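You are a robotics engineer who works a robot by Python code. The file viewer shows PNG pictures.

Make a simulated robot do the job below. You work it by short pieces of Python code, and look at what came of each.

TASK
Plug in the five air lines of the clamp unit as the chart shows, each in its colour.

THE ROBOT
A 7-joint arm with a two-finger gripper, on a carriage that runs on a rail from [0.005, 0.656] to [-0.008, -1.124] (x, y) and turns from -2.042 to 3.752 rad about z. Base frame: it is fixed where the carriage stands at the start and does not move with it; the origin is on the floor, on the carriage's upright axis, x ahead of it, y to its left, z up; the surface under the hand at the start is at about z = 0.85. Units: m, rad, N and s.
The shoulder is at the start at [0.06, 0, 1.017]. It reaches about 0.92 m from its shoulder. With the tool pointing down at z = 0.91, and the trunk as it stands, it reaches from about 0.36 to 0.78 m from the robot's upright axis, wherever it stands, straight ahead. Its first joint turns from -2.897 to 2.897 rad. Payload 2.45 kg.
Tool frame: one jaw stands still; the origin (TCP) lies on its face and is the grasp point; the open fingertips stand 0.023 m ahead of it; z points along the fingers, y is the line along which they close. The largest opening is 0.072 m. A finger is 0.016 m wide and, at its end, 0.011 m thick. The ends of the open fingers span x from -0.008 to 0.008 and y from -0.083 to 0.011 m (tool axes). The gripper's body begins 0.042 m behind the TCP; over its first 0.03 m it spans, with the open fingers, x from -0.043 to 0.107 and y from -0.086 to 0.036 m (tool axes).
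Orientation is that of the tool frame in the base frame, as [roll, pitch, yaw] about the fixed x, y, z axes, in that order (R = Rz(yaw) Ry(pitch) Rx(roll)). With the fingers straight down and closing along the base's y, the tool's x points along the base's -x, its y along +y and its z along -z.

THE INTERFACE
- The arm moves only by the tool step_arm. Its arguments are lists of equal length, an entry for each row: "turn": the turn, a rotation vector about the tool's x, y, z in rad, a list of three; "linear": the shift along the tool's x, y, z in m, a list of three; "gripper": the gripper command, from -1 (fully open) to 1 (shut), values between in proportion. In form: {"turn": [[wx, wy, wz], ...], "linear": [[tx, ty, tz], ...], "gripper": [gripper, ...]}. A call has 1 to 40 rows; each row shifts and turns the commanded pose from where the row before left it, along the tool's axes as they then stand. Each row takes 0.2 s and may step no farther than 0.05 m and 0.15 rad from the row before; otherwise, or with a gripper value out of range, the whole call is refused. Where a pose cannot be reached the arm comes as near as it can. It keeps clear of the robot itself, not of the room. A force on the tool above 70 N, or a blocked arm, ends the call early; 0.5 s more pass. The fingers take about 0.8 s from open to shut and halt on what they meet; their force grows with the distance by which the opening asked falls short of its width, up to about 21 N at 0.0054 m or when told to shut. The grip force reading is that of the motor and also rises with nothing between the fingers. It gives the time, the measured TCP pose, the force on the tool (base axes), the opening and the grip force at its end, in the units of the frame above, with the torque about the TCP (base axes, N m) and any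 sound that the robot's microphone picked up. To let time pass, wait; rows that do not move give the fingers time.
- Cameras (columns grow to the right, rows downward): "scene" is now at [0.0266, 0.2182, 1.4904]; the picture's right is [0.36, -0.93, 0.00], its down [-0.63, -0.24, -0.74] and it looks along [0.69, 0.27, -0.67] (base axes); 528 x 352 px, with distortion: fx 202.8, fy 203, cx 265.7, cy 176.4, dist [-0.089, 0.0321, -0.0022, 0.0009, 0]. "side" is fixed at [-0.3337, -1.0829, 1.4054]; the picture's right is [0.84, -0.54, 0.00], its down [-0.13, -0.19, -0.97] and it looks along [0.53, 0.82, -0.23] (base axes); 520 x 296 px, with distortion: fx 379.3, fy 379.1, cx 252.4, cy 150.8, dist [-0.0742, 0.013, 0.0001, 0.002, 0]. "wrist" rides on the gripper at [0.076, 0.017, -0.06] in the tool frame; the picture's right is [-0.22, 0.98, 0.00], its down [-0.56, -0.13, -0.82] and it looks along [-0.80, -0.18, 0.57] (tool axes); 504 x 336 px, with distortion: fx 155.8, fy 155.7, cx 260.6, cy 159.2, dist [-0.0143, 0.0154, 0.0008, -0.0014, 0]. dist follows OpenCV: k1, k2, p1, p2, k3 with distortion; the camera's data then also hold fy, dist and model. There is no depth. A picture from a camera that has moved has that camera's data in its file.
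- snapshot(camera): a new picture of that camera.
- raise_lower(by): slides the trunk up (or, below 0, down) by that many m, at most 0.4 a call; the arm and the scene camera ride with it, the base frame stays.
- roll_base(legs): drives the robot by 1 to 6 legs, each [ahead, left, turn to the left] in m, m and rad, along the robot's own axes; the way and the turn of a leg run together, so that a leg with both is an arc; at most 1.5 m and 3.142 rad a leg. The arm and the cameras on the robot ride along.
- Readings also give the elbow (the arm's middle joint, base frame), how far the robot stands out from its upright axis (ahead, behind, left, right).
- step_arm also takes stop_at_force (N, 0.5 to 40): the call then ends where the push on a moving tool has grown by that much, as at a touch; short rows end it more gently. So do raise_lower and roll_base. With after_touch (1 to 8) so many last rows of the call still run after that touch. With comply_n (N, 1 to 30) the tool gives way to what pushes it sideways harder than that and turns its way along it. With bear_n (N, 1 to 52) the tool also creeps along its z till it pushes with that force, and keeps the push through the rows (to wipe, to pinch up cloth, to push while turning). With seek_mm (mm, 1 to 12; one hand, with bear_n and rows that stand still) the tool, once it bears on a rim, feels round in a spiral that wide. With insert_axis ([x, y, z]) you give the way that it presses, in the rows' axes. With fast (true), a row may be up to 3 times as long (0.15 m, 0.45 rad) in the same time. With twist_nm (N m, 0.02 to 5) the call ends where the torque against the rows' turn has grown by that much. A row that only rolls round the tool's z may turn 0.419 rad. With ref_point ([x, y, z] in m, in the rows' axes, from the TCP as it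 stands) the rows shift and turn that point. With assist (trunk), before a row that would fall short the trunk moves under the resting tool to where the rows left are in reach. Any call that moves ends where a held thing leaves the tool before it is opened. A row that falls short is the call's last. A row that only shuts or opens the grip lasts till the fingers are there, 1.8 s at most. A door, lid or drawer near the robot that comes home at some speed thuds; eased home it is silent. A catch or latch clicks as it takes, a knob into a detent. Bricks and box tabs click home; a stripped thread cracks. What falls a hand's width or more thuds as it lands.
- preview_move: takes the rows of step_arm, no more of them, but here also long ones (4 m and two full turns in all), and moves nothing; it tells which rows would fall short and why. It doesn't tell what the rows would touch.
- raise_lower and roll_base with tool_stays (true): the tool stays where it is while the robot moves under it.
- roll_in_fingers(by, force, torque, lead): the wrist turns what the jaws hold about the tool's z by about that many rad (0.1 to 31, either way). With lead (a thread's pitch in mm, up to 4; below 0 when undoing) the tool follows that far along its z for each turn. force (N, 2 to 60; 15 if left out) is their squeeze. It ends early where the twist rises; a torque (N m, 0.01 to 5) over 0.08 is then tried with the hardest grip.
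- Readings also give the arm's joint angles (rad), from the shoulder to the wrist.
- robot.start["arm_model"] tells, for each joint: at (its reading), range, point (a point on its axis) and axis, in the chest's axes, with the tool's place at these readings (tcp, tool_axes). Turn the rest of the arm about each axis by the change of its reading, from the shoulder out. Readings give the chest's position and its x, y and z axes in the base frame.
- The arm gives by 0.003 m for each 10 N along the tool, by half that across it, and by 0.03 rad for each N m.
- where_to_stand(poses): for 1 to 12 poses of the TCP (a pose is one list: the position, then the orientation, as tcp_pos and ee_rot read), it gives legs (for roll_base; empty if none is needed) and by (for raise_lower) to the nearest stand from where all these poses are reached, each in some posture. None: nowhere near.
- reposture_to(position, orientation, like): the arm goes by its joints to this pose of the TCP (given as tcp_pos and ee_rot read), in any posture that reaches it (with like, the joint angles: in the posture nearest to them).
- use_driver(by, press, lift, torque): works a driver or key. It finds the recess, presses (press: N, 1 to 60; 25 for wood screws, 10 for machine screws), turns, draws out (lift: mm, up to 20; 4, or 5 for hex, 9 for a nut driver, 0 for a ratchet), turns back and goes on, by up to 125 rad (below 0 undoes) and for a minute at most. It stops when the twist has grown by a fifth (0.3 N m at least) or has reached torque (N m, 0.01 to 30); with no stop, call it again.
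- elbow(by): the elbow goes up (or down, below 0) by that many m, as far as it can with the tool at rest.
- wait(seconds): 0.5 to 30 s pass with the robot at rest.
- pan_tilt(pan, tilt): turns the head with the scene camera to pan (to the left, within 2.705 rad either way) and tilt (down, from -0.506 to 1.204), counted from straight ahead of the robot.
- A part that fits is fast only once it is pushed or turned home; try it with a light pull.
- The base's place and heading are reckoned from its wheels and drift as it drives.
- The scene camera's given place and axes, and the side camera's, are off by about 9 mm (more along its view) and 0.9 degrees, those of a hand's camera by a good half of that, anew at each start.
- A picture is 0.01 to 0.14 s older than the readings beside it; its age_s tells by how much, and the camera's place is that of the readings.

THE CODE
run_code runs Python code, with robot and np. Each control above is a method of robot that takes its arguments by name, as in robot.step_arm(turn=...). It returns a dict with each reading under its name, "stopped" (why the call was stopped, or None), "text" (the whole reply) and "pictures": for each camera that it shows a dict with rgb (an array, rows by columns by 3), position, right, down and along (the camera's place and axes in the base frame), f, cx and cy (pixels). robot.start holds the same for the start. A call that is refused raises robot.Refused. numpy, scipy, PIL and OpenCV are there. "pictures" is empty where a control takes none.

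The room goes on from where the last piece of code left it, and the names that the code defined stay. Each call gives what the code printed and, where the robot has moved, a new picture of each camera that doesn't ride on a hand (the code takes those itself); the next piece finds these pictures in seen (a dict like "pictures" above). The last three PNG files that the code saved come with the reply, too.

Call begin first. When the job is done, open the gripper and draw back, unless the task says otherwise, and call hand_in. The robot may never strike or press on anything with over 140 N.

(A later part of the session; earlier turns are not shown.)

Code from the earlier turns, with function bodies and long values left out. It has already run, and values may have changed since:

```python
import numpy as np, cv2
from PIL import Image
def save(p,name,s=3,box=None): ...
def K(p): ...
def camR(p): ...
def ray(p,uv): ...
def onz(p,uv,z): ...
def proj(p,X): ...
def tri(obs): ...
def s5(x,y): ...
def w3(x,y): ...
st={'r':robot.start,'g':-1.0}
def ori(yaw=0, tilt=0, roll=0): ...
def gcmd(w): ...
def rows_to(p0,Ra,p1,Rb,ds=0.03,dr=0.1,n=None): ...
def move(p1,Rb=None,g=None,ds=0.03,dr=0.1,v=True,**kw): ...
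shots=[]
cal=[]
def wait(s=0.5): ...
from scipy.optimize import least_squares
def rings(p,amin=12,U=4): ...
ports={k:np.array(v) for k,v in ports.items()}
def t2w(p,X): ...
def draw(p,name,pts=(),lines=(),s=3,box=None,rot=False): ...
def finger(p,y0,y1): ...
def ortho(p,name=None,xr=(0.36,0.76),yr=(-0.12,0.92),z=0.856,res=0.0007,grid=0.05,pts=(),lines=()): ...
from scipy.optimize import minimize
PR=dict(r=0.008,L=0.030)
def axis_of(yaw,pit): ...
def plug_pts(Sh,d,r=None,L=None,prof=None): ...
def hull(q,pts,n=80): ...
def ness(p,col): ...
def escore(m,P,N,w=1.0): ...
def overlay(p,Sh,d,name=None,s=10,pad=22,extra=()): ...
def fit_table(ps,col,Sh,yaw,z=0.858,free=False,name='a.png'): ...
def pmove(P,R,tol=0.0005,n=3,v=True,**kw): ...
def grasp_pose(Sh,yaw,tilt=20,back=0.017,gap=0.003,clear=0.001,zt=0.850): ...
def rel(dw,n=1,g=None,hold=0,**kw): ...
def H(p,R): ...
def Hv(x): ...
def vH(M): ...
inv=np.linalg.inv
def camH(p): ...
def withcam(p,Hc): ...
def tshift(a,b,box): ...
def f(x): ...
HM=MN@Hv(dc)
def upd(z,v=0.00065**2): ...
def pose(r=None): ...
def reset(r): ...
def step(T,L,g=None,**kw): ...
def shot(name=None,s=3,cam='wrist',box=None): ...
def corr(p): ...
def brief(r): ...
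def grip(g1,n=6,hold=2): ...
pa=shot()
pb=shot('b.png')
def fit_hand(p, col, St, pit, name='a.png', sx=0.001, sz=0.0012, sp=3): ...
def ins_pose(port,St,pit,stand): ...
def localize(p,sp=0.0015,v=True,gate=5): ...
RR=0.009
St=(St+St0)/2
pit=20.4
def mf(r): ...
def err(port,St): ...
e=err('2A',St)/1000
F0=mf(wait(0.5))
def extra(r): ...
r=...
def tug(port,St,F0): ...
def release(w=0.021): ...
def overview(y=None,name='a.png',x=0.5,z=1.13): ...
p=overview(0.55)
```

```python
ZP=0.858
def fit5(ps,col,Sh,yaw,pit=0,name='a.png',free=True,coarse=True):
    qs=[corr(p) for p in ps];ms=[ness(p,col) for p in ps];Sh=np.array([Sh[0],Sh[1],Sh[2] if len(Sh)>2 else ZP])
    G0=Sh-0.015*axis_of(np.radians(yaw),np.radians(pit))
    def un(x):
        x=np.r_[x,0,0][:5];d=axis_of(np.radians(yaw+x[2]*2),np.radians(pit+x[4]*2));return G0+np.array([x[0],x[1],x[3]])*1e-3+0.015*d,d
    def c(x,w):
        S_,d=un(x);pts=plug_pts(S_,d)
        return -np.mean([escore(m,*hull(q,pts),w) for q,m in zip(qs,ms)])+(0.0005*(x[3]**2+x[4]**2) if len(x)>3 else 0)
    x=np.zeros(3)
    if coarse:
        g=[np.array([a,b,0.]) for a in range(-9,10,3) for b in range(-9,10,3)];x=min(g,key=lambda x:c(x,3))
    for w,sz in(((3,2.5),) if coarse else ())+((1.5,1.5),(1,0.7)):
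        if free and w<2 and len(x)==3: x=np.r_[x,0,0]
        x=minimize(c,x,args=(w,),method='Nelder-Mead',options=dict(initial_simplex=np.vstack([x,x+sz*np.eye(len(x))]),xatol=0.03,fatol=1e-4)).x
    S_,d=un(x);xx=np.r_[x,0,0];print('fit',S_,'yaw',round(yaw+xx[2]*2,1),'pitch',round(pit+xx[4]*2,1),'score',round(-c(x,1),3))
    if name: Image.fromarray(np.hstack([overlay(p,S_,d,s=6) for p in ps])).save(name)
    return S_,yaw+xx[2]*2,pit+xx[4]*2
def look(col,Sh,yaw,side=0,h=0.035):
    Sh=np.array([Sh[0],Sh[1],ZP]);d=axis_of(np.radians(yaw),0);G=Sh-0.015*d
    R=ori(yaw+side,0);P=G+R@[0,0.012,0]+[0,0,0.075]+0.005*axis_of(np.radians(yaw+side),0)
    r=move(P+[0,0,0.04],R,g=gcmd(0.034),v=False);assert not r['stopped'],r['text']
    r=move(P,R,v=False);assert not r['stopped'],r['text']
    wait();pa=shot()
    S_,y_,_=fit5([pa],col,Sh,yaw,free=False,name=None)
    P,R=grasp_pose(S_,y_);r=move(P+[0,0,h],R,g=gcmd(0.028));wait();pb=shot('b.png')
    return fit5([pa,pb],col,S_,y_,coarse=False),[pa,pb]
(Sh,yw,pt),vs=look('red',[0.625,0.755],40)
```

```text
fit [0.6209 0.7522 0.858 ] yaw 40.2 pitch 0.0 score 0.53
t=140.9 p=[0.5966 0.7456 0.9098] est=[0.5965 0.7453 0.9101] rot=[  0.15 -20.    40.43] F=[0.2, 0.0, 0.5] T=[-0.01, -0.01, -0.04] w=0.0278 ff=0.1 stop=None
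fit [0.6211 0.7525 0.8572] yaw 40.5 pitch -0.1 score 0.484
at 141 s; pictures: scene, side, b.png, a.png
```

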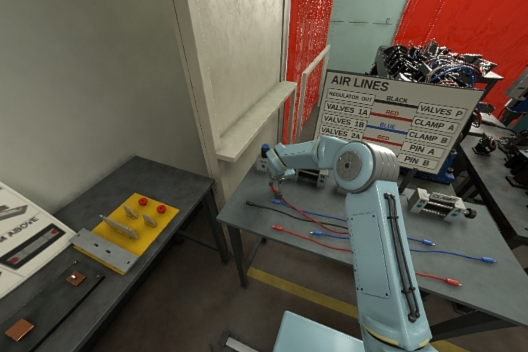

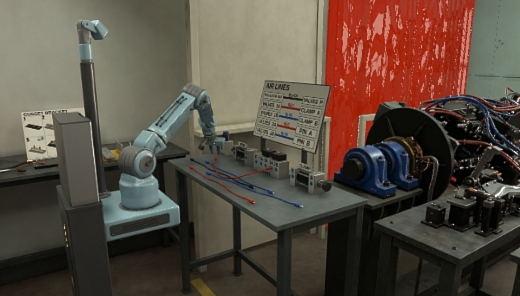

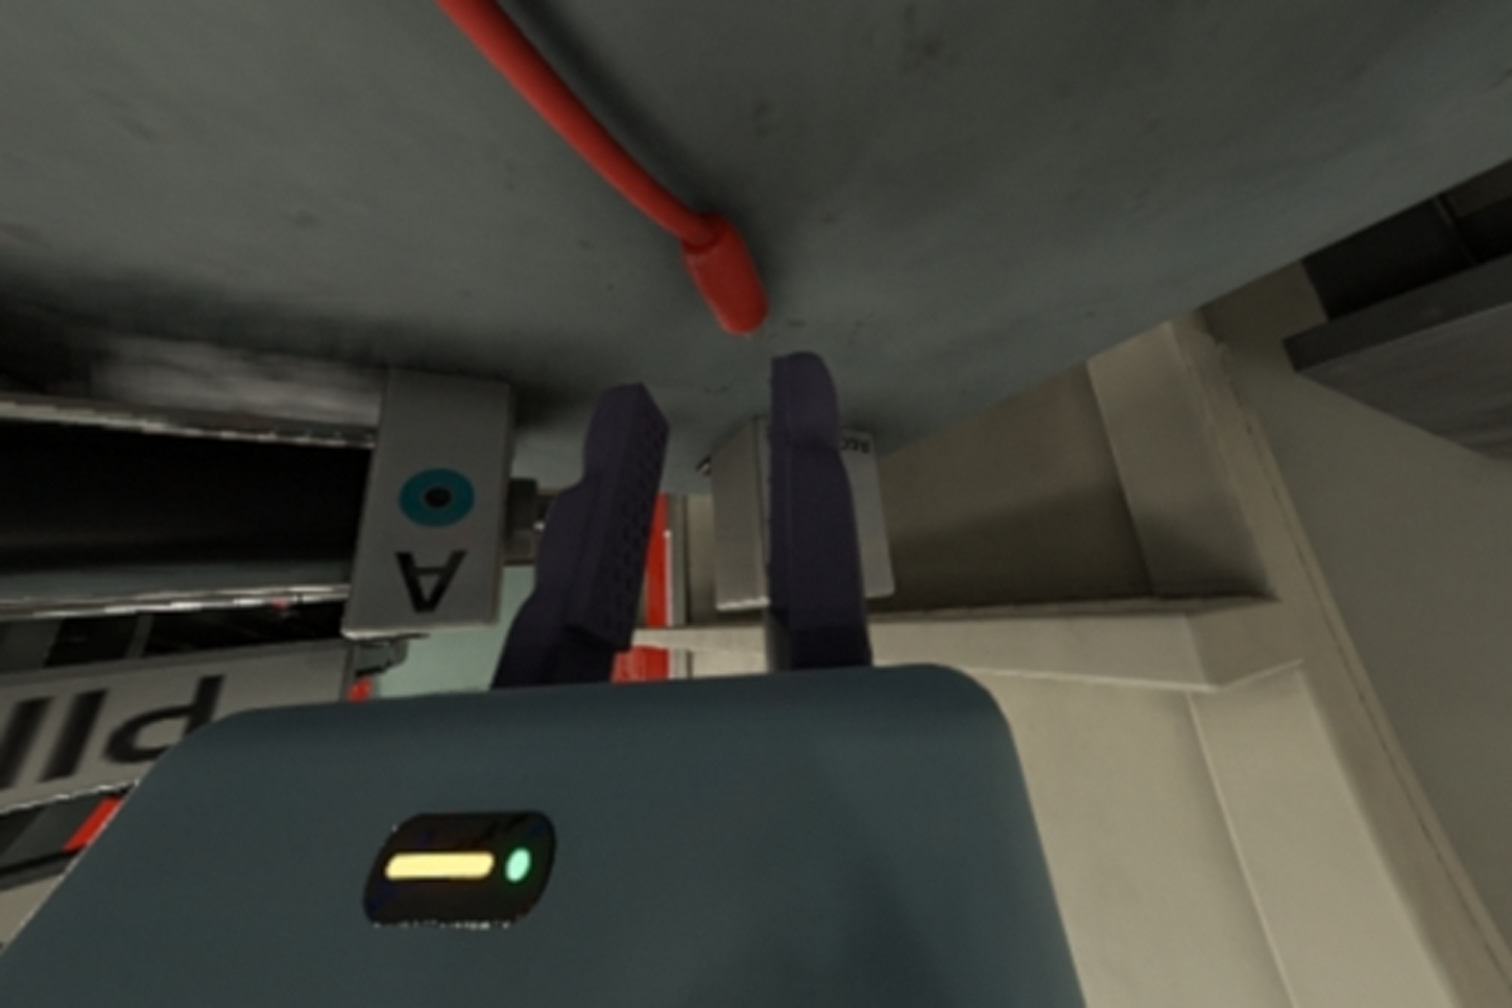

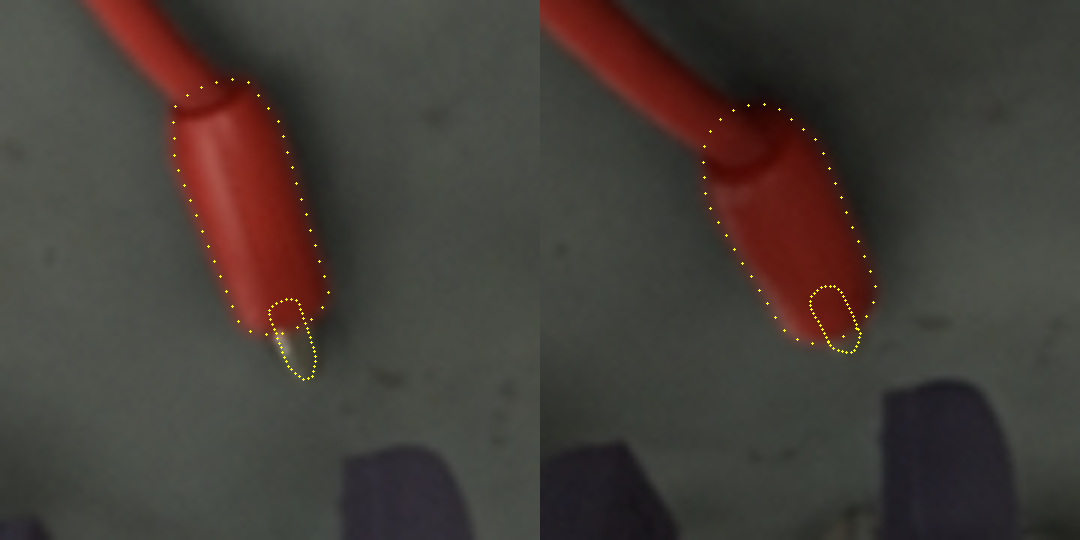

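```python
def pick(col,Sh,yw,lift=0.04,tilt=20,back=0.018):
    P,R=grasp_pose(Sh,yw,tilt,back=back)
    r=move(P+[0,0,0.004],R,ds=0.008,stop_at_force=4);assert not r['stopped'],r['text']
    p0=pose()[0]
    r=rel([0,0,-0.010],n=12,stop_at_force=2.5);print('touch',r['tcp_pos'],r['stopped'])
    assert abs(r['tcp_pos'][2]-(P[2]-0.001))<0.003,'touch height'
    _,R=pose();rel(R@[0,-0.0025,0]+[0,0,0.0005])
    grip(gcmd(0.012),4,1);r=grip(1,2,2);print('width',r['width'],r['finger_force'])
    assert 0.012<r['width']<0.0155
    pa=shot();R=pa['R'];d=axis_of(np.radians(yw),0)
    fw=(Sh-p0)@d;t=np.degrees(np.arcsin(R[2,0]*-1));a=np.radians(t);dn=0.0177
    St=np.array([-fw*np.cos(a)+dn*np.sin(a),-r['width']/2,fw*np.sin(a)+dn*np.cos(a)])
    print('St',St,t)
    r=rel([0,0,lift],n=5);print(brief(r));wait();pb=shot()
    fit_hand(pb,col,St,t)
    return St,t
St,pit=pick('red',Sh,yw)
P,R=ins_pose(ports['pA'],St,pit,0.05)
move(P+[-0.01,0.01,0.005],R,ds=0.012,dr=0.06);move(P,R,ds=0.01);wait();p=shot('b.png');localize(p);print(err('pA',St))
```

```text
t=143.1 p=[0.5957 0.7435 0.8805] est=[0.5958 0.744  0.8797] rot=[ -0.09 -20.4   40.31] F=[0.7, 0.5, -0.3] T=[0.03, 0.03, 0.01] w=0.0278 ff=0.0 stop=None
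touch [0.5957, 0.7438, 0.8751] stopped in row 8: the force on the tool changed by as much as was asked; the commanded pose now lies on the row's line, as far along as the tool got
width 0.0137 20.6
St [-0.0171 -0.0069  0.0252] 20.43750228637146
t=150.3 p=[0.5984 0.7423 0.916 ] est=[0.5984 0.7423 0.916 ] rot=[ -0.21 -20.34  40.48] F=[0.0, 0.9, 0.1] T=[0.0, 0.01, -0.02] w=0.0 ff=16.0 stop=stopped in row 5: the held thing left the tool; the commanded pose is now the measured one {'stopped in row 5': 'the held thing left the tool; the commanded pose is now the measured one'}
hand fit [-0.0171  0.      0.0253] pit 21.0 [ 0.1009 -0.1263  0.5229] 0.001
t=153.7 p=[0.6114 0.6974 0.9186] est=[0.6112 0.697  0.9184] rot=[ -0.15 -20.8   -0.38] F=[0.5, 0.4, 0.1] T=[-0.02, 0.0, -0.04] w=0.0 ff=16.1 stop=None
t=154.6 p=[0.6211 0.6853 0.9124] est=[0.6209 0.6858 0.9128] rot=[  0.32 -20.05  -0.49] F=[-0.3, -1.0, -0.9] T=[0.01, 0.03, 0.03] w=0.0 ff=16.1 stop=None
loc ['1B', '1A', 'P', 'pB', 'reg'] dx mm [-1.31  0.62 -0.8 ] rot [-1.7  0.1  1.1] res [ 0.7  0.3  0.3  0.2 -0.2  0.5 -0.5  1.   0.1 -1.5]
[-51.4945   0.5495  -1.5979]
at 155 s; pictures: scene, side, a.png, b.png
```

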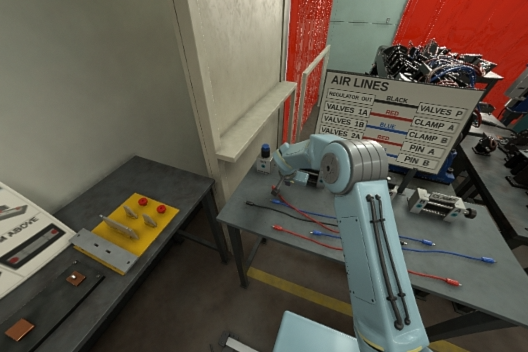

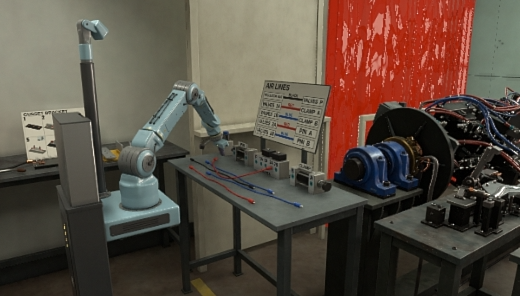

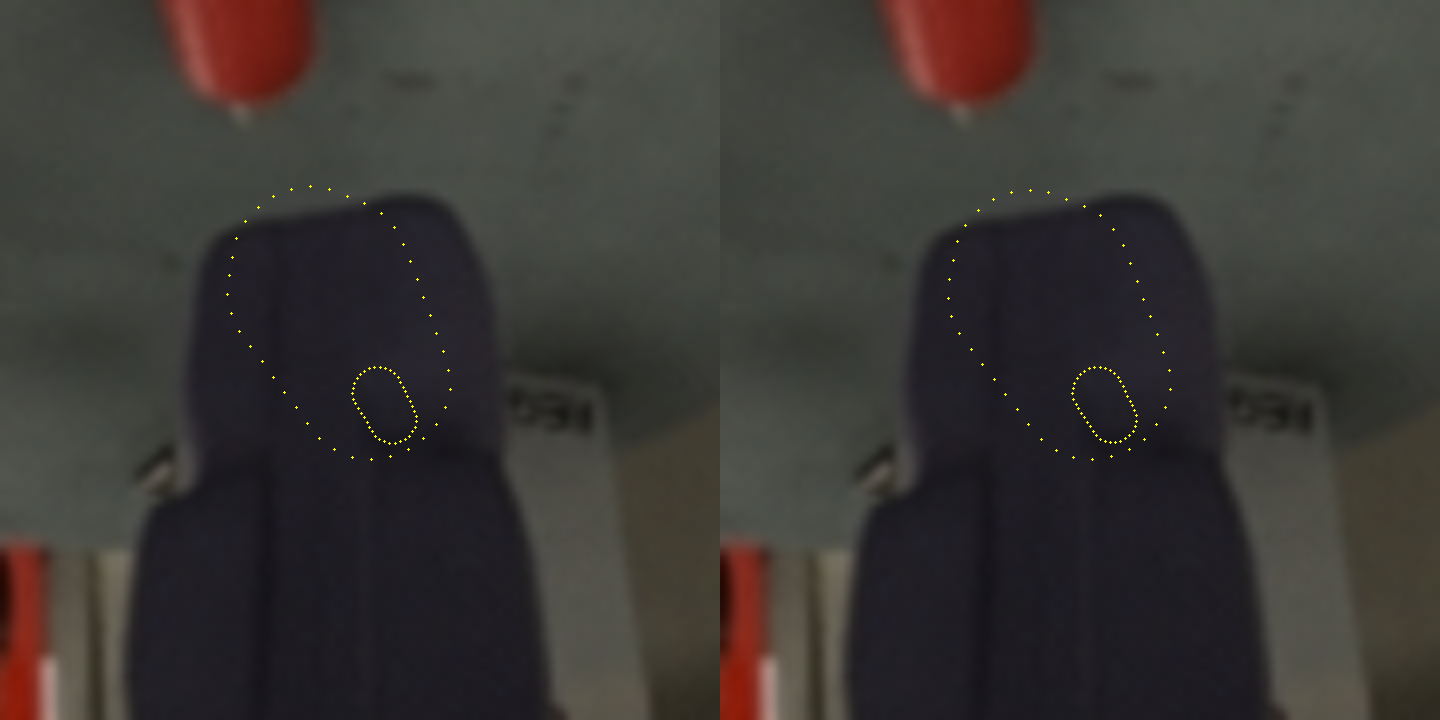

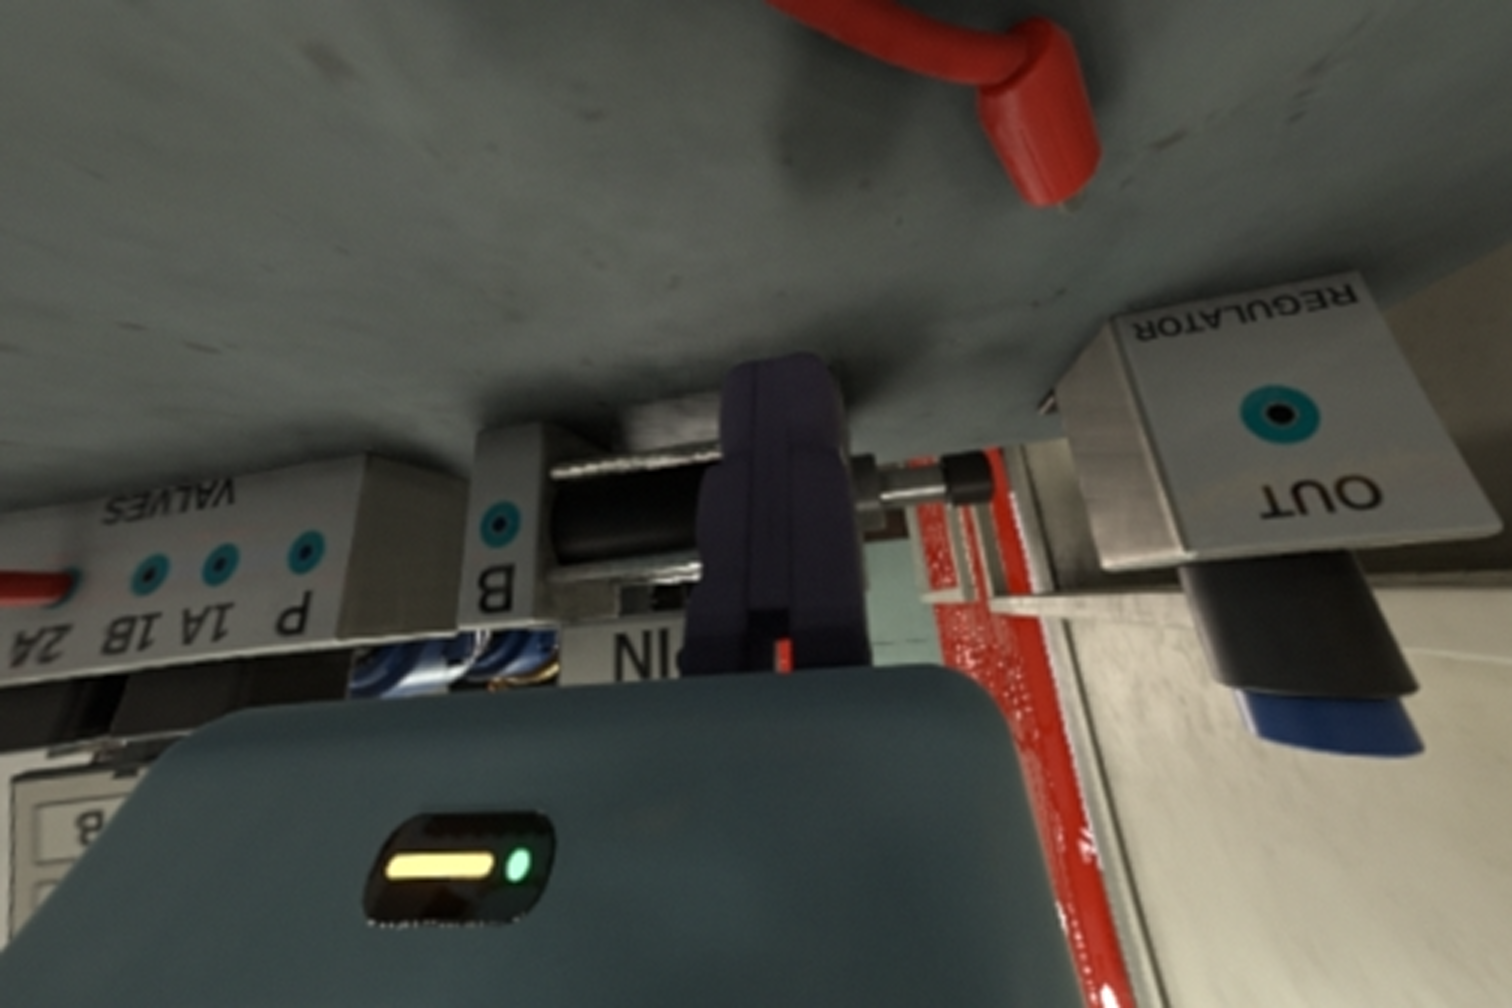

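```python
bad=shots[-3];good=pa if False else [s_ for s_ in shots if s_['id']==[x['id'] for x in shots if x is pb][0]-1][0] if False else None
print([(s_['id'],np.round(s_['tcp'],3).tolist()) for s_ in shots if s_['tcp'][2]<0.88])
low=[s_ for s_ in shots if s_['tcp'][2]<0.88]
bx=(205,95,295,185)
def gam(im): return (255*(im/255.)**0.55).astype(np.uint8)
Image.fromarray(np.hstack([gam(draw(s_,None,s=8,box=bx)) for s_ in low[-2:]])).save('a.png')
save(low[-1],'b.png')
```

```text
[(35, [0.614, 0.077, 0.874]), (36, [0.611, 0.077, 0.875]), (56, [0.597, 0.742, 0.875])]
at 155 s; pictures: a.png, b.png
```

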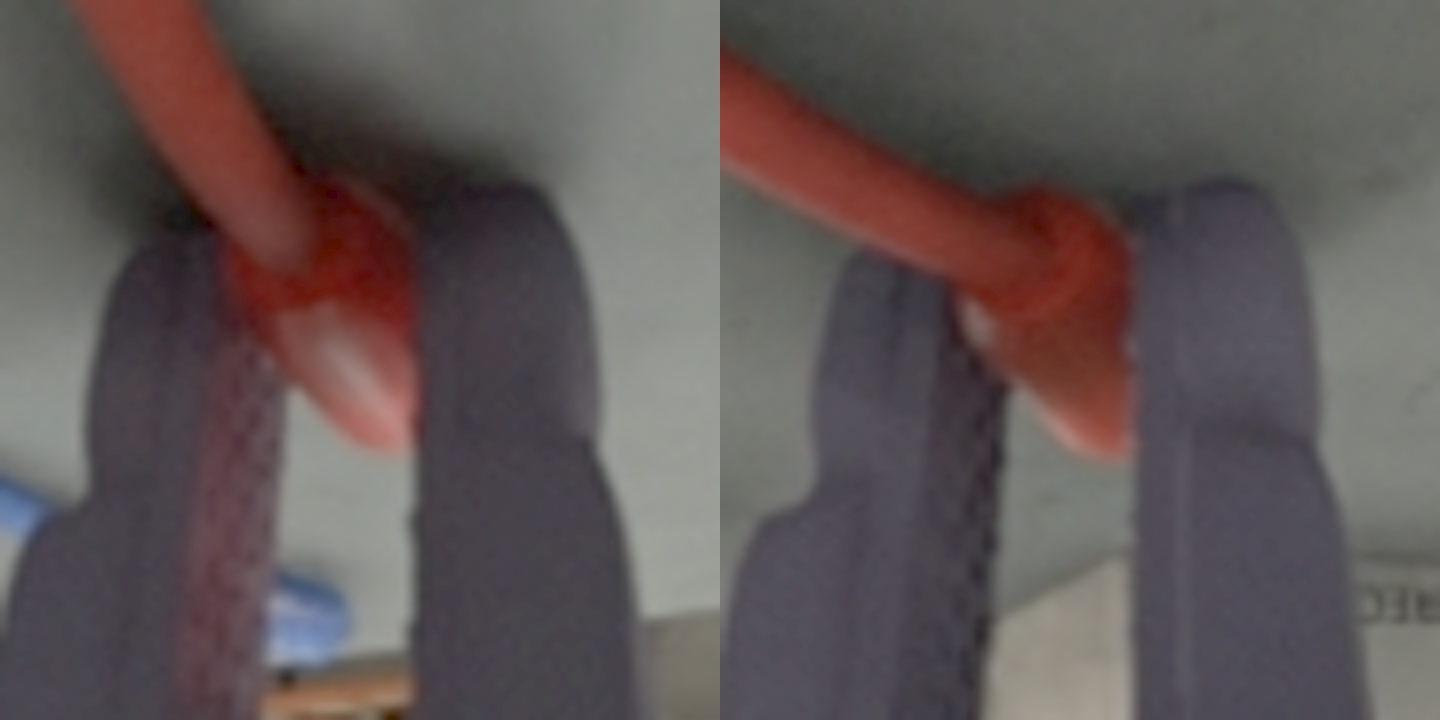

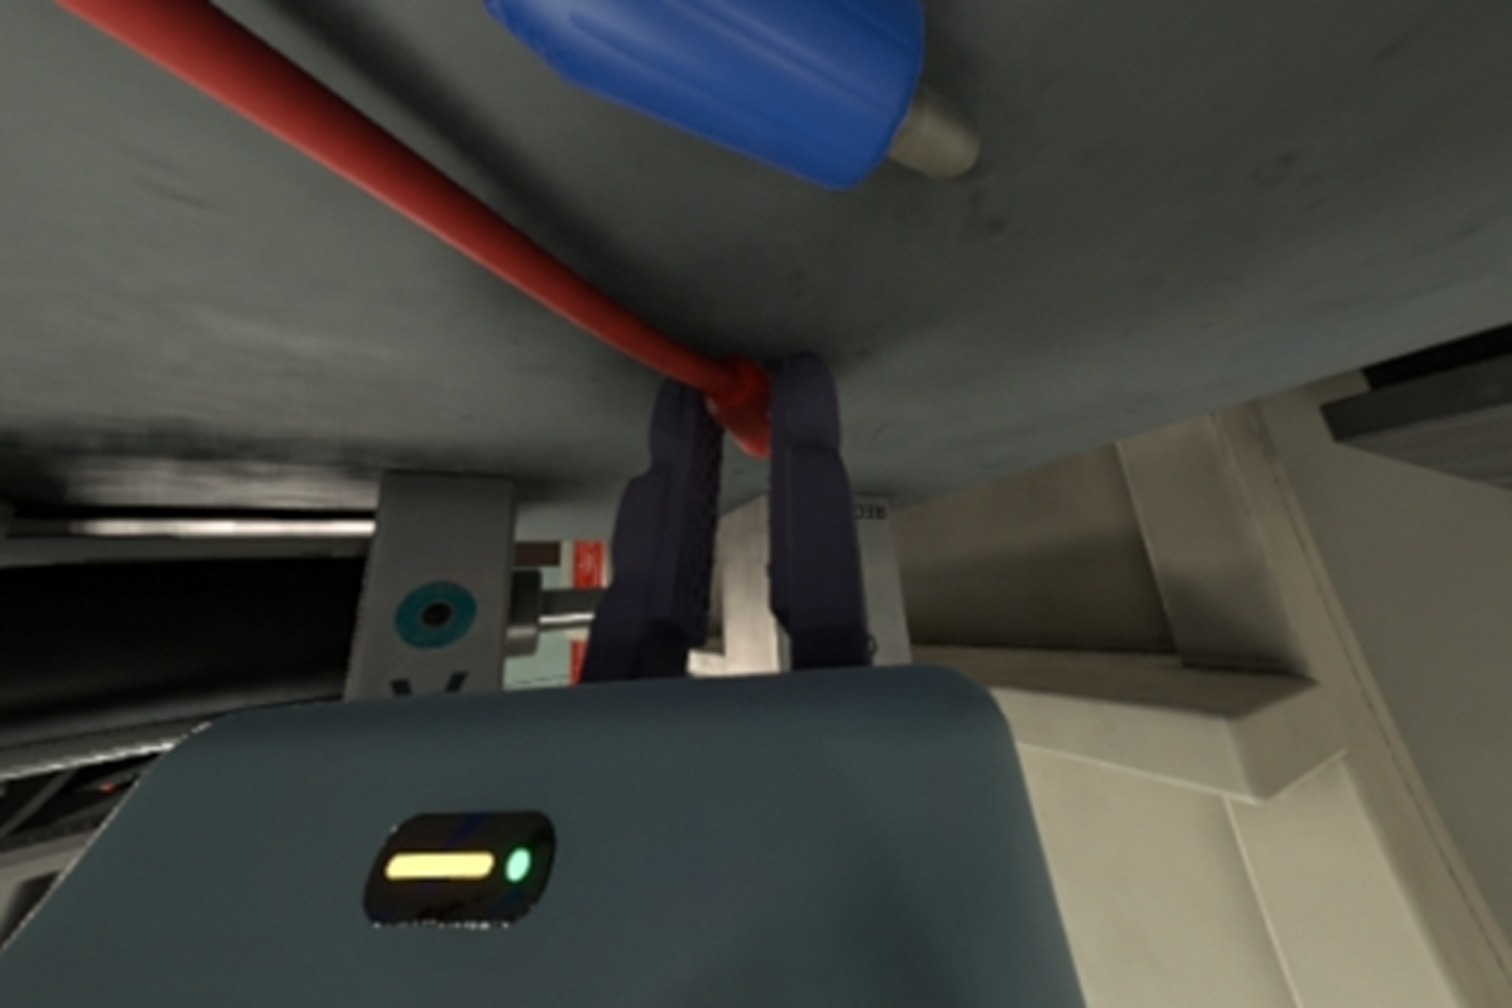

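```python
q=corr(p);a=onz(q,w3(1058,172),ZP);b=onz(q,w3(1022,62),ZP);yw0=np.degrees(np.arctan2(*(a-b)[[1,0]]));print(a,b,yw0)
Sh,yw,_=fit5([p],'red',a,yw0,free=False,name=None)
TILT=17
def grasp_pose(Sh,yaw,tilt=None,back=0.0145,gap=0.003,clear=0.001,zt=0.850):
    tilt=TILT if tilt is None else tilt
    R=ori(yaw,tilt);d=axis_of(np.radians(yaw),0);t=np.radians(abs(tilt))
    down=0.023*np.cos(t)+0.008*np.sin(t)
    k=(zt+clear+down-ZP)/np.cos(t)
    G=np.array([Sh[0],Sh[1],ZP])-back*d
    return G-R@np.array([0,-PR['r']-gap,k]),R
rel([-0.02,0,0.04],n=3)
(Sh,yw,pt),vs=look('red',Sh,yw)
```

```text
[0.6209 0.7504 0.858 ] [0.5968 0.7372 0.858 ] 28.757724958369337
fit [0.6208 0.7504 0.858 ] yaw 30.7 pitch 0.0 score 0.479
fit [0.6224 0.7497 0.858 ] yaw 29.3 pitch 0.0 score 0.534
t=160.3 p=[0.6004 0.7503 0.9105] est=[0.6003 0.7495 0.9104] rot=[  0.21 -17.19  29.25] F=[-0.4, 0.6, 0.9] T=[-0.01, 0.0, 0.03] w=0.0282 ff=0.2 stop=None
fit [0.6224 0.7502 0.8577] yaw 30.5 pitch 1.0 score 0.476
at 161 s; pictures: scene, side, b.png, a.png
```

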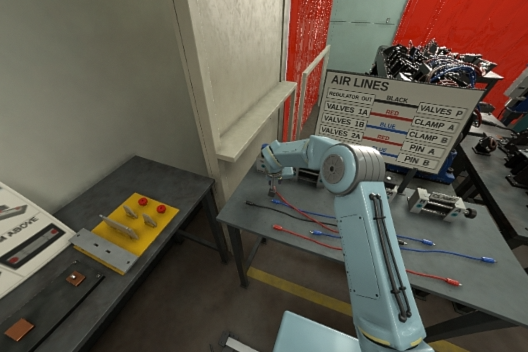

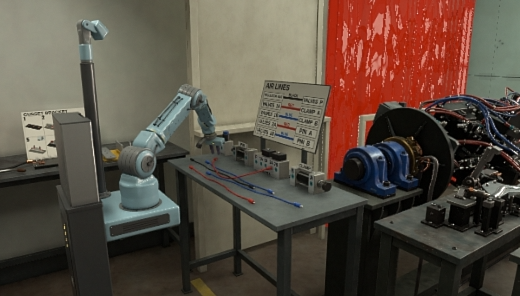

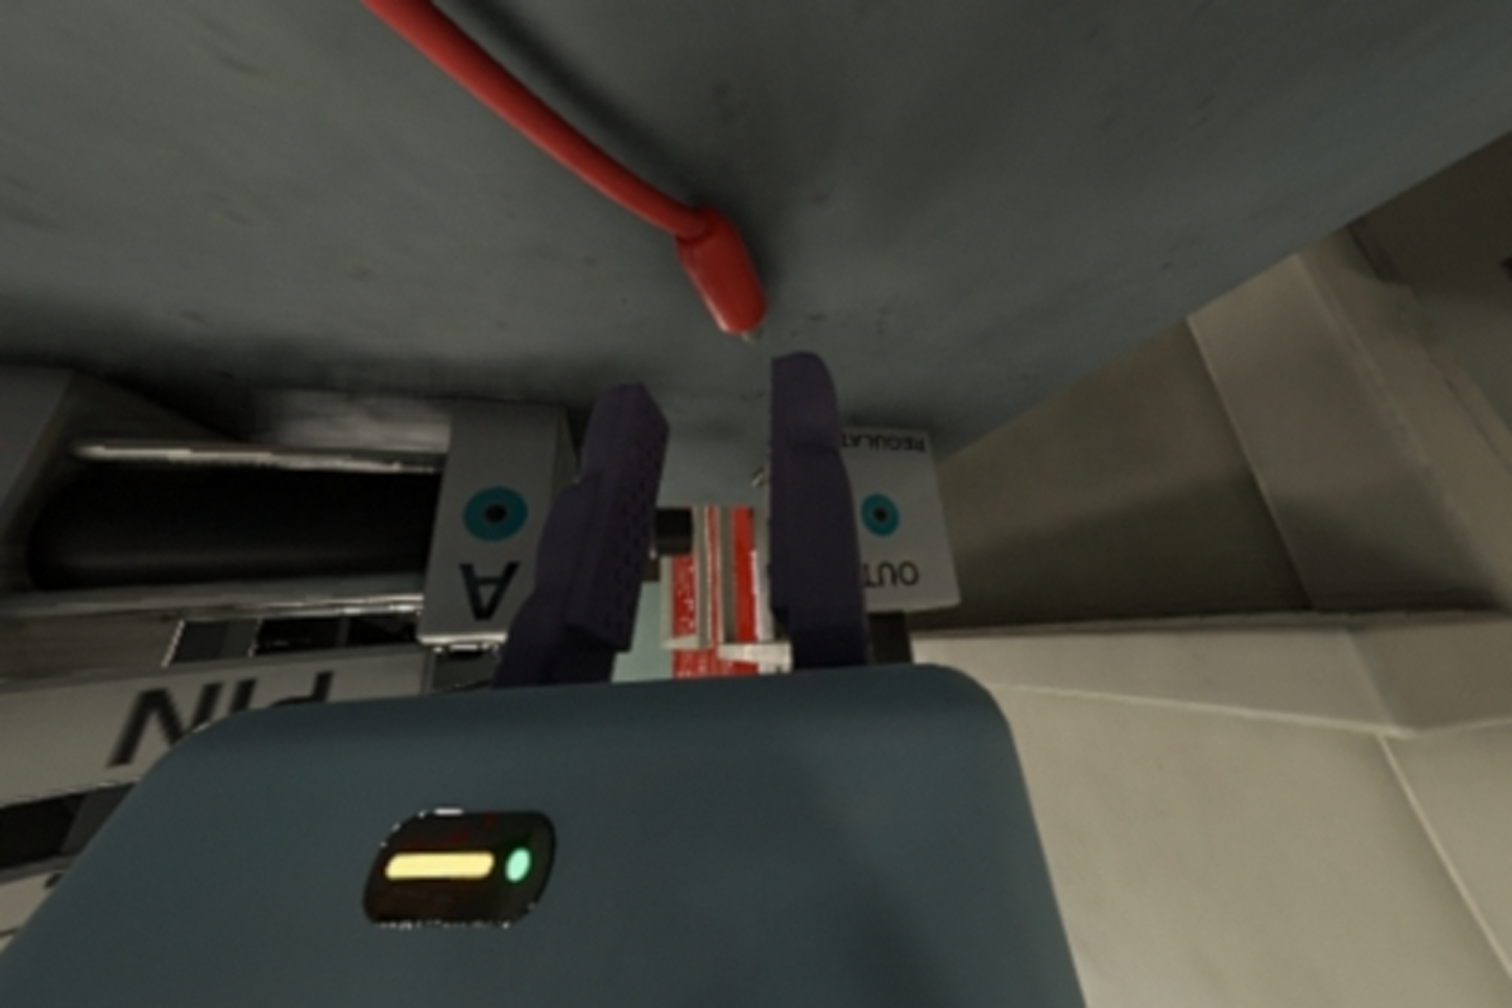

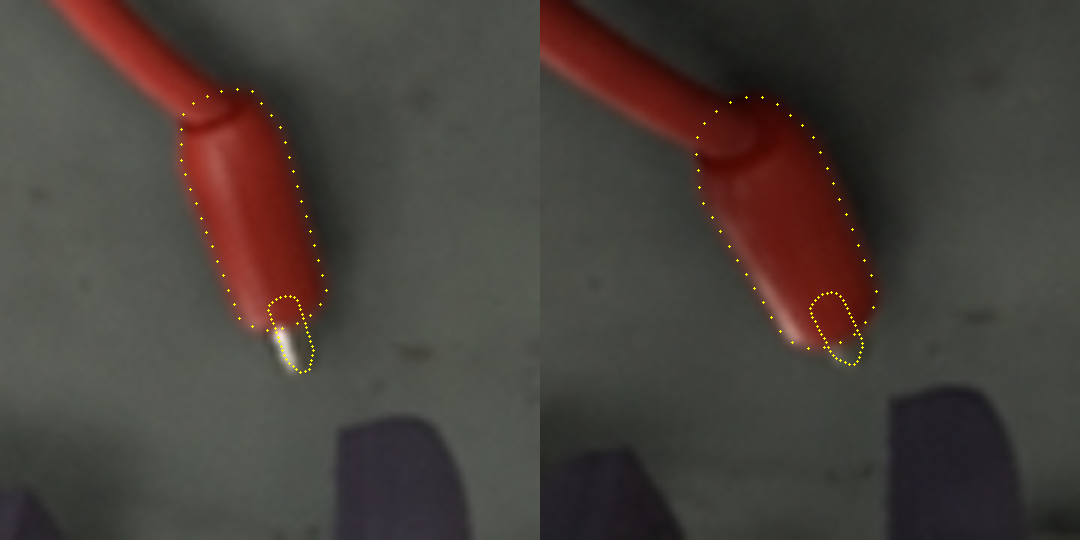

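```python
BX=(215,100,285,170)
def strip(ps,name='a.png',s=5): Image.fromarray(np.hstack([gam(draw(p_,None,s=s,box=BX)) for p_ in ps])).save(name)
def pick(col,Sh,yw,tilt=None,back=0.0145,gap=0.003):
    P,R=grasp_pose(Sh,yw,tilt,back=back,gap=gap)
    r=move(P+[0,0,0.004],R,ds=0.008,stop_at_force=4,v=False);assert not r['stopped'],r['text']
    p0=pose()[0]
    r=rel([0,0,-0.010],n=12,stop_at_force=2.5);print('touch',r['tcp_pos'],r['wrist_force'],r['ft_torque'],bool(r['stopped']))
    assert abs(r['tcp_pos'][2]-(P[2]-0.001))<0.003,'touch height'
    _,R=pose();rel(R@[0,-(gap-0.0005),0]);ps=[shot()]
    r=grip(gcmd(0.012),4,1);print('width',r['width'],r['finger_force'],mf(r))
    r=grip(1,2,2);print('width',r['width'],r['finger_force'],mf(r))
    assert 0.012<r['width']<0.0155
    ps.append(shot());R=ps[-1]['R'];d=axis_of(np.radians(yw),0)
    fw=(Sh-p0)@d;t=np.degrees(np.arcsin(R[2,0]*-1));a=np.radians(t);dn=0.023*np.cos(a)+0.008*np.sin(a)-0.0070
    St=np.array([-fw*np.cos(a)+dn*np.sin(a),-r['width']/2,fw*np.sin(a)+dn*np.cos(a)])
    print('St',St,t)
    r=rel([0,0,0.005],n=3,hold=2);print('lift',r['width'],r['stopped']);ps.append(shot())
    r=wait(1.5);print('wait',r['width'],r['stopped']);ps.append(shot());strip(ps)
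    assert r['width']>0.012 and not r['stopped']
    return St,t
St,pit=pick('red',Sh,yw-1)
```

```text
touch [0.6, 0.7486, 0.8734] [-0.6, 0.2, -0.6] [-0.01, -0.03, 0.01] True
width 0.0141 7.7 [-0.67  0.3   2.27]
width 0.0138 21.5 [0.41 0.21 2.55]
St [-0.0138 -0.0069  0.0223] 16.905630181594088
lift 0.0138 None
wait 0.0138 None
at 170 s; pictures: scene, side, a.png
```

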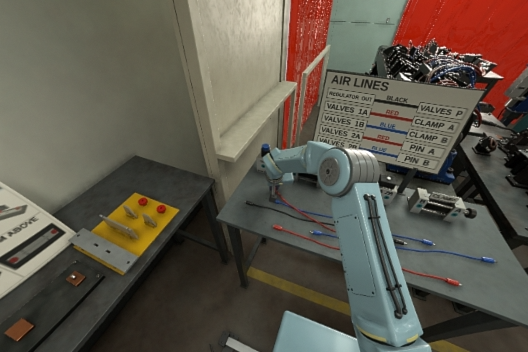

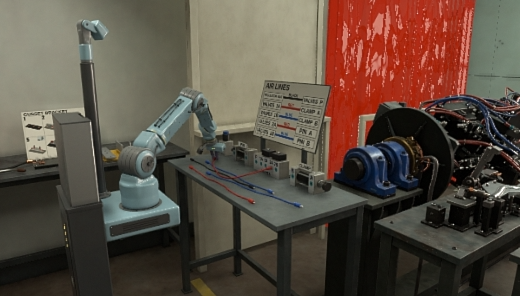

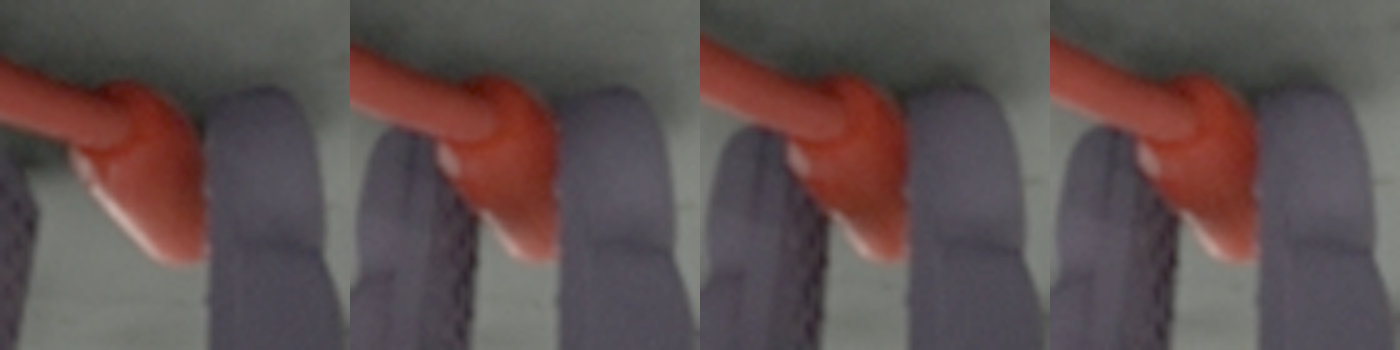

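```python
def ok(r):
    assert not r['stopped'],r['text']
    assert r['width']>0.012,'lost'
    return r
ok(rel([0,0,0.035],n=8));wait();ps=[shot()]
P,R=ins_pose(ports['pA'],St,pit,0.05)
ok(move(P+[-0.005,0.005,0.003],R,ds=0.01,dr=0.05));ok(move(P,R,ds=0.01));wait();p=shot('b.png');ps.append(p);strip(ps,'c.png')
regs=[s_ for s_ in shots[-14:] if s_['cam']=='wrist']
ob=[]
for s_ in regs+[cal[13]]:
    uv=proj(corr(s_),ports['reg'])[0];c=[d for d in rings(s_) if d['res']<0.035 and np.linalg.norm(d['uv']-uv)<6]
    if c: ob.append((corr(s_),c[0]['uv']))
print(tri(ob))
localize(p);print(err('pA',St));fit_hand(p,'red',St,pit)
```

```text
t=175.5 p=[0.6215 0.6928 0.9157] est=[0.6212 0.6922 0.9157] rot=[  0.09 -16.9   -0.38] F=[0.8, -0.1, 0.1] T=[0.01, -0.02, 0.05] w=0.0138 ff=20.7 stop=None
t=176.1 p=[0.6246 0.6865 0.9121] est=[0.6253 0.6864 0.9125] rot=[  0.03 -17.13  -0.26] F=[0.6, -0.3, -0.6] T=[0.04, -0.01, 0.0] w=0.0138 ff=21.2 stop=None
(array([0.6967, 0.827 , 0.8955]), [array([-2. ,  0.5]), array([ 0. , -0.1]), array([0.9, 0.4]), array([0. , 0.1]), array([ 0. , -0.5])])
loc ['1B', '1A', 'P', 'pB', 'reg'] dx mm [-1.24  0.58  0.38] rot [-1.2  0.   0.3] res [ 0.2  0.3 -0.1  0.  -0.5  0.4  0.3  0.6 -0.  -0.8]
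[-51.364    1.2196   0.1538]
hand fit [-0.014  -0.0069  0.0216] pit 16.2 [-0.0106 -0.5718 -0.6936] 0.256
at 177 s; pictures: scene, side, b.png, c.png, a.png
```

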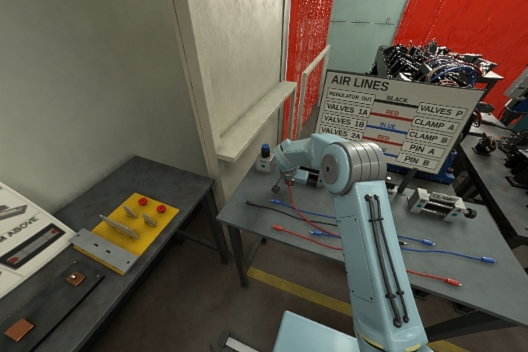

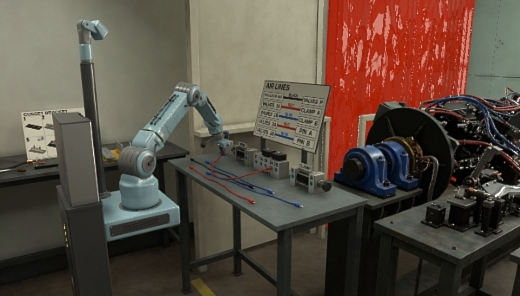

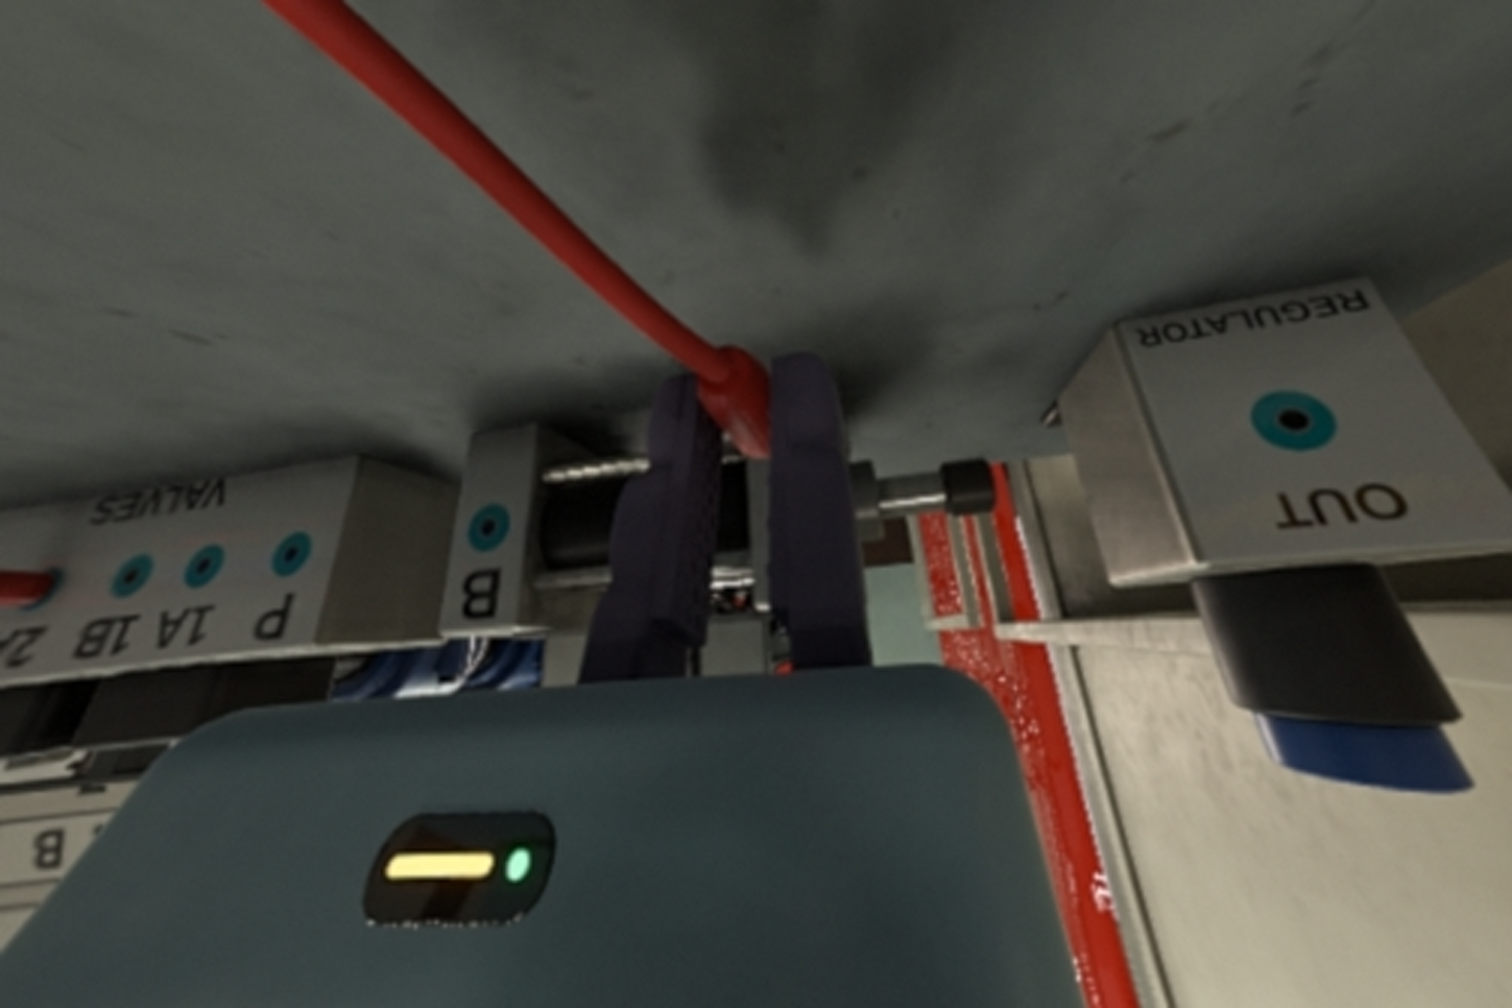

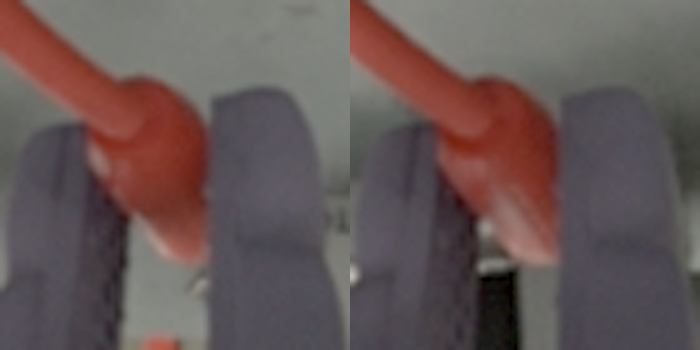

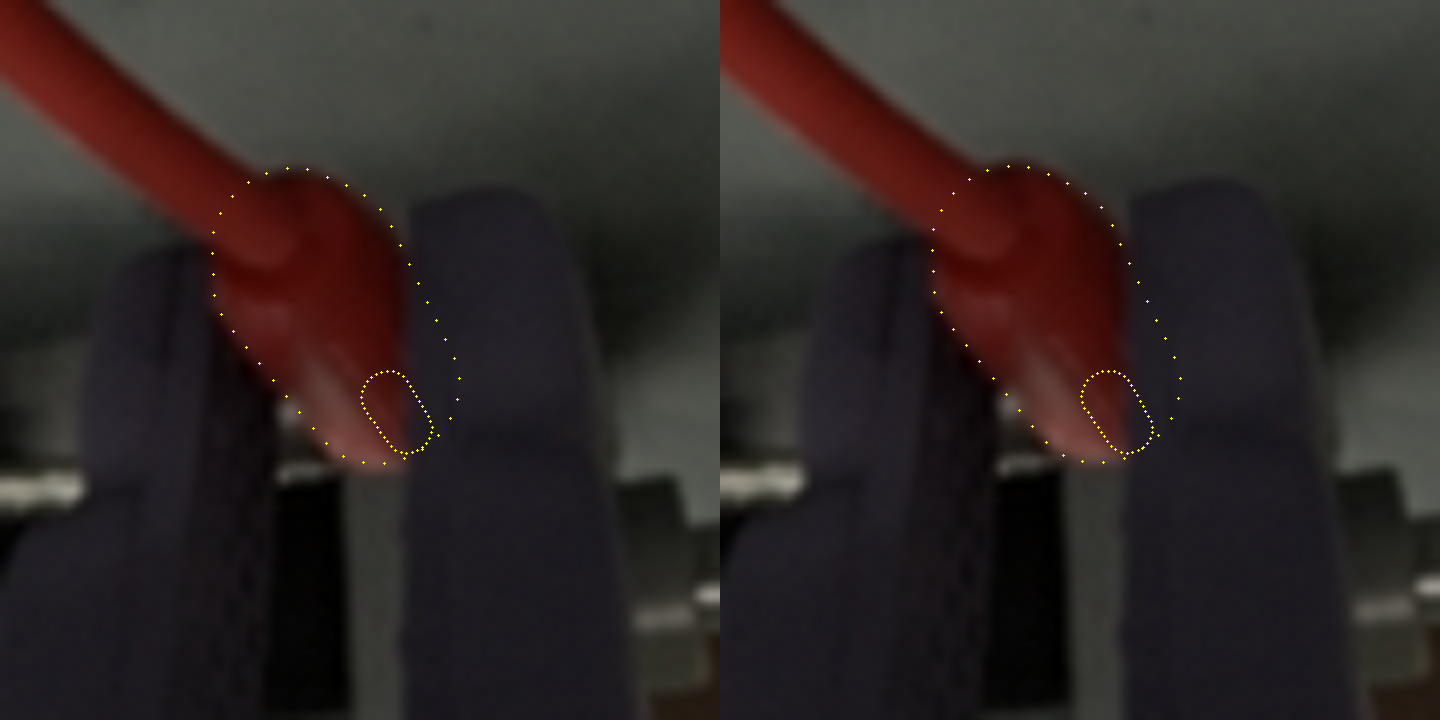

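```python
def refine(vs,free):
    ob=[];vs=list(vs)
    for i,s_ in enumerate(vs):
        if 'rings' not in s_: s_['rings']=[d for d in rings(s_) if d['res']<0.035]
        q=corr(s_)
        for k,X in ports.items():
            if ((X-q['position'])@q['along'])<0.03: continue
            uv=proj(q,X)[0];c=[d for d in s_['rings'] if np.linalg.norm(d['uv']-uv)<5]
            if len(c)==1:
                th=np.linspace(0,2*np.pi,24,endpoint=False);circ=RR*(np.outer(np.cos(th),[0,1,0])+np.outer(np.sin(th),[0,0,1]))
                ob.append((i,k,c[0]['uv']-(np.array(cv2.fitEllipse(proj(q,X+circ).astype(np.float32))[0])-uv)))
    Hs=[camH(corr(s_))@inv(HM) for s_ in vs];n=len(vs)
    def f(x):
        qs=[withcam(vs[i],Hs[i]@Hv(x[6*i:6*i+6])@HM) for i in range(n)]
        X=dict(ports);X.update({k:x[6*n+3*j:6*n+3*j+3] for j,k in enumerate(free)})
        return np.concatenate([(proj(qs[i],X[k])[0]-uv)/0.2 for i,k,uv in ob]+[x[:6*n]/np.tile(np.r_[[0.0007]*3,[0.001]*3],n)])
    s=least_squares(f,np.concatenate([np.zeros(6*n)]+[ports[k] for k in free]),x_scale=0.001,loss='soft_l1',max_nfev=15)
    print('rms px',np.sqrt(np.mean(s.fun[:2*len(ob)]**2))*0.2)
    for j,k in enumerate(free): ports[k]=s.x[6*n+3*j:6*n+3*j+3].copy();print(k,ports[k],sum(o[1]==k for o in ob))
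ports['reg']=np.array([0.6967,0.827,0.8955])
refine([cal[0],cal[13]]+shots[-16:-8]+shots[-3:],['pA','reg'])
def insert(port,St,pit,dz=0):
    P,R=ins_pose(ports[port],St,pit,0.022);ok(move(P+[0,0,dz],None,ds=0.008,v=False,stop_at_force=4))
    for stand in (0.018,0.0145):
        wait();p=shot();localize(p);e=err(port,St)/1000;print(np.round(e*1000,1))
        ok(rel([-stand-e[0],-e[1],dz-e[2]],hold=1))
    F0=mf(wait(0.5));p=shot();localize(p);print('start',np.round(err(port,St),1),F0)
    snap=False
    for i in range(20):
        r=ok(rel([0.0015,0,0],hold=3));p=shot();localize(p,v=False);e=err(port,St);F=mf(r)-F0
        print(i,np.round(e,1),F,extra(r));snap|='snap' in str(extra(r))
        if -F[0]>5.5 and e[0]<-10.5: print('MISSED');rel([-0.006,0,0],n=3);return False,F0
        if (snap and -F[0]>14) or -F[0]>21 or np.linalg.norm(F[1:])>8: break
    return snap,F0
snap,F0=insert('pA',St,pit,-0.0002);print(snap)
p=shot('b.png')
```

```text
rms px 0.09586047824188008
pA [0.695  0.6785 0.8953] 8
reg [0.6956 0.8266 0.8959] 4
loc ['1A', 'pB', 'reg'] dx mm [-0.51 -0.01  0.72] rot [ 0.5 -0.   0.1] res [ 0.2 -0.6 -0.3  0.3  0.1  0.1]
[-22.6  -0.2   0.3]
loc ['1A', 'pB', 'reg'] dx mm [ 0.4  -0.07  0.08] rot [-0.3 -0.   0.5] res [ 0.3  0.1 -0.3  0.3 -0.  -0.2]
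[-17.4  -0.4  -0.3]
loc ['1A', 'pB'] dx mm [ 0.16 -0.45  0.72] rot [-0.2 -0.   0.1] res [ 0.2  0.4 -0.2 -0.1]
start [-14.   -0.4  -0. ] [ 0.42 -0.08  0.13]
0 [-13.   -0.3  -0.1] [-0.41 -0.29 -0.32] {}
1 [-12.    0.1  -0.3] [-1.09 -0.55  1.53] {}
2 [-10.8   0.1  -0.1] [-2.98  0.14  0.38] {}
3 [-9.5 -0.1  0.1] [-5.21 -0.07 -0.04] {}
4 [-7.7 -0.  -0.1] [-3.94 -0.75  0.03] {}
5 [-6.4 -0.8 -0.2] [-6.86 -1.44  0.89] {}
6 [-6.2 -0.5 -0.1] [-8.26 -0.11  0.48] {}
7 [-5.5 -0.5 -0. ] [-11.28  -1.68   0.75] {}
8 [-4.8 -0.2 -0. ] [-13.25  -2.45   0.77] {}
9 [-2.  -0.9 -0.2] [-10.43  -2.69   0.62] {'heard': 'snap'}
10 [-1.  -1.  -0.3] [-10.18  -1.8    1.22] {}
11 [-1.   0.   0.2] [-13.55  -2.7    0.68] {}
12 [-0.6 -0.5  0. ] [-17.41  -4.53   0.79] {}
True
at 193 s; pictures: scene, side, b.png
```

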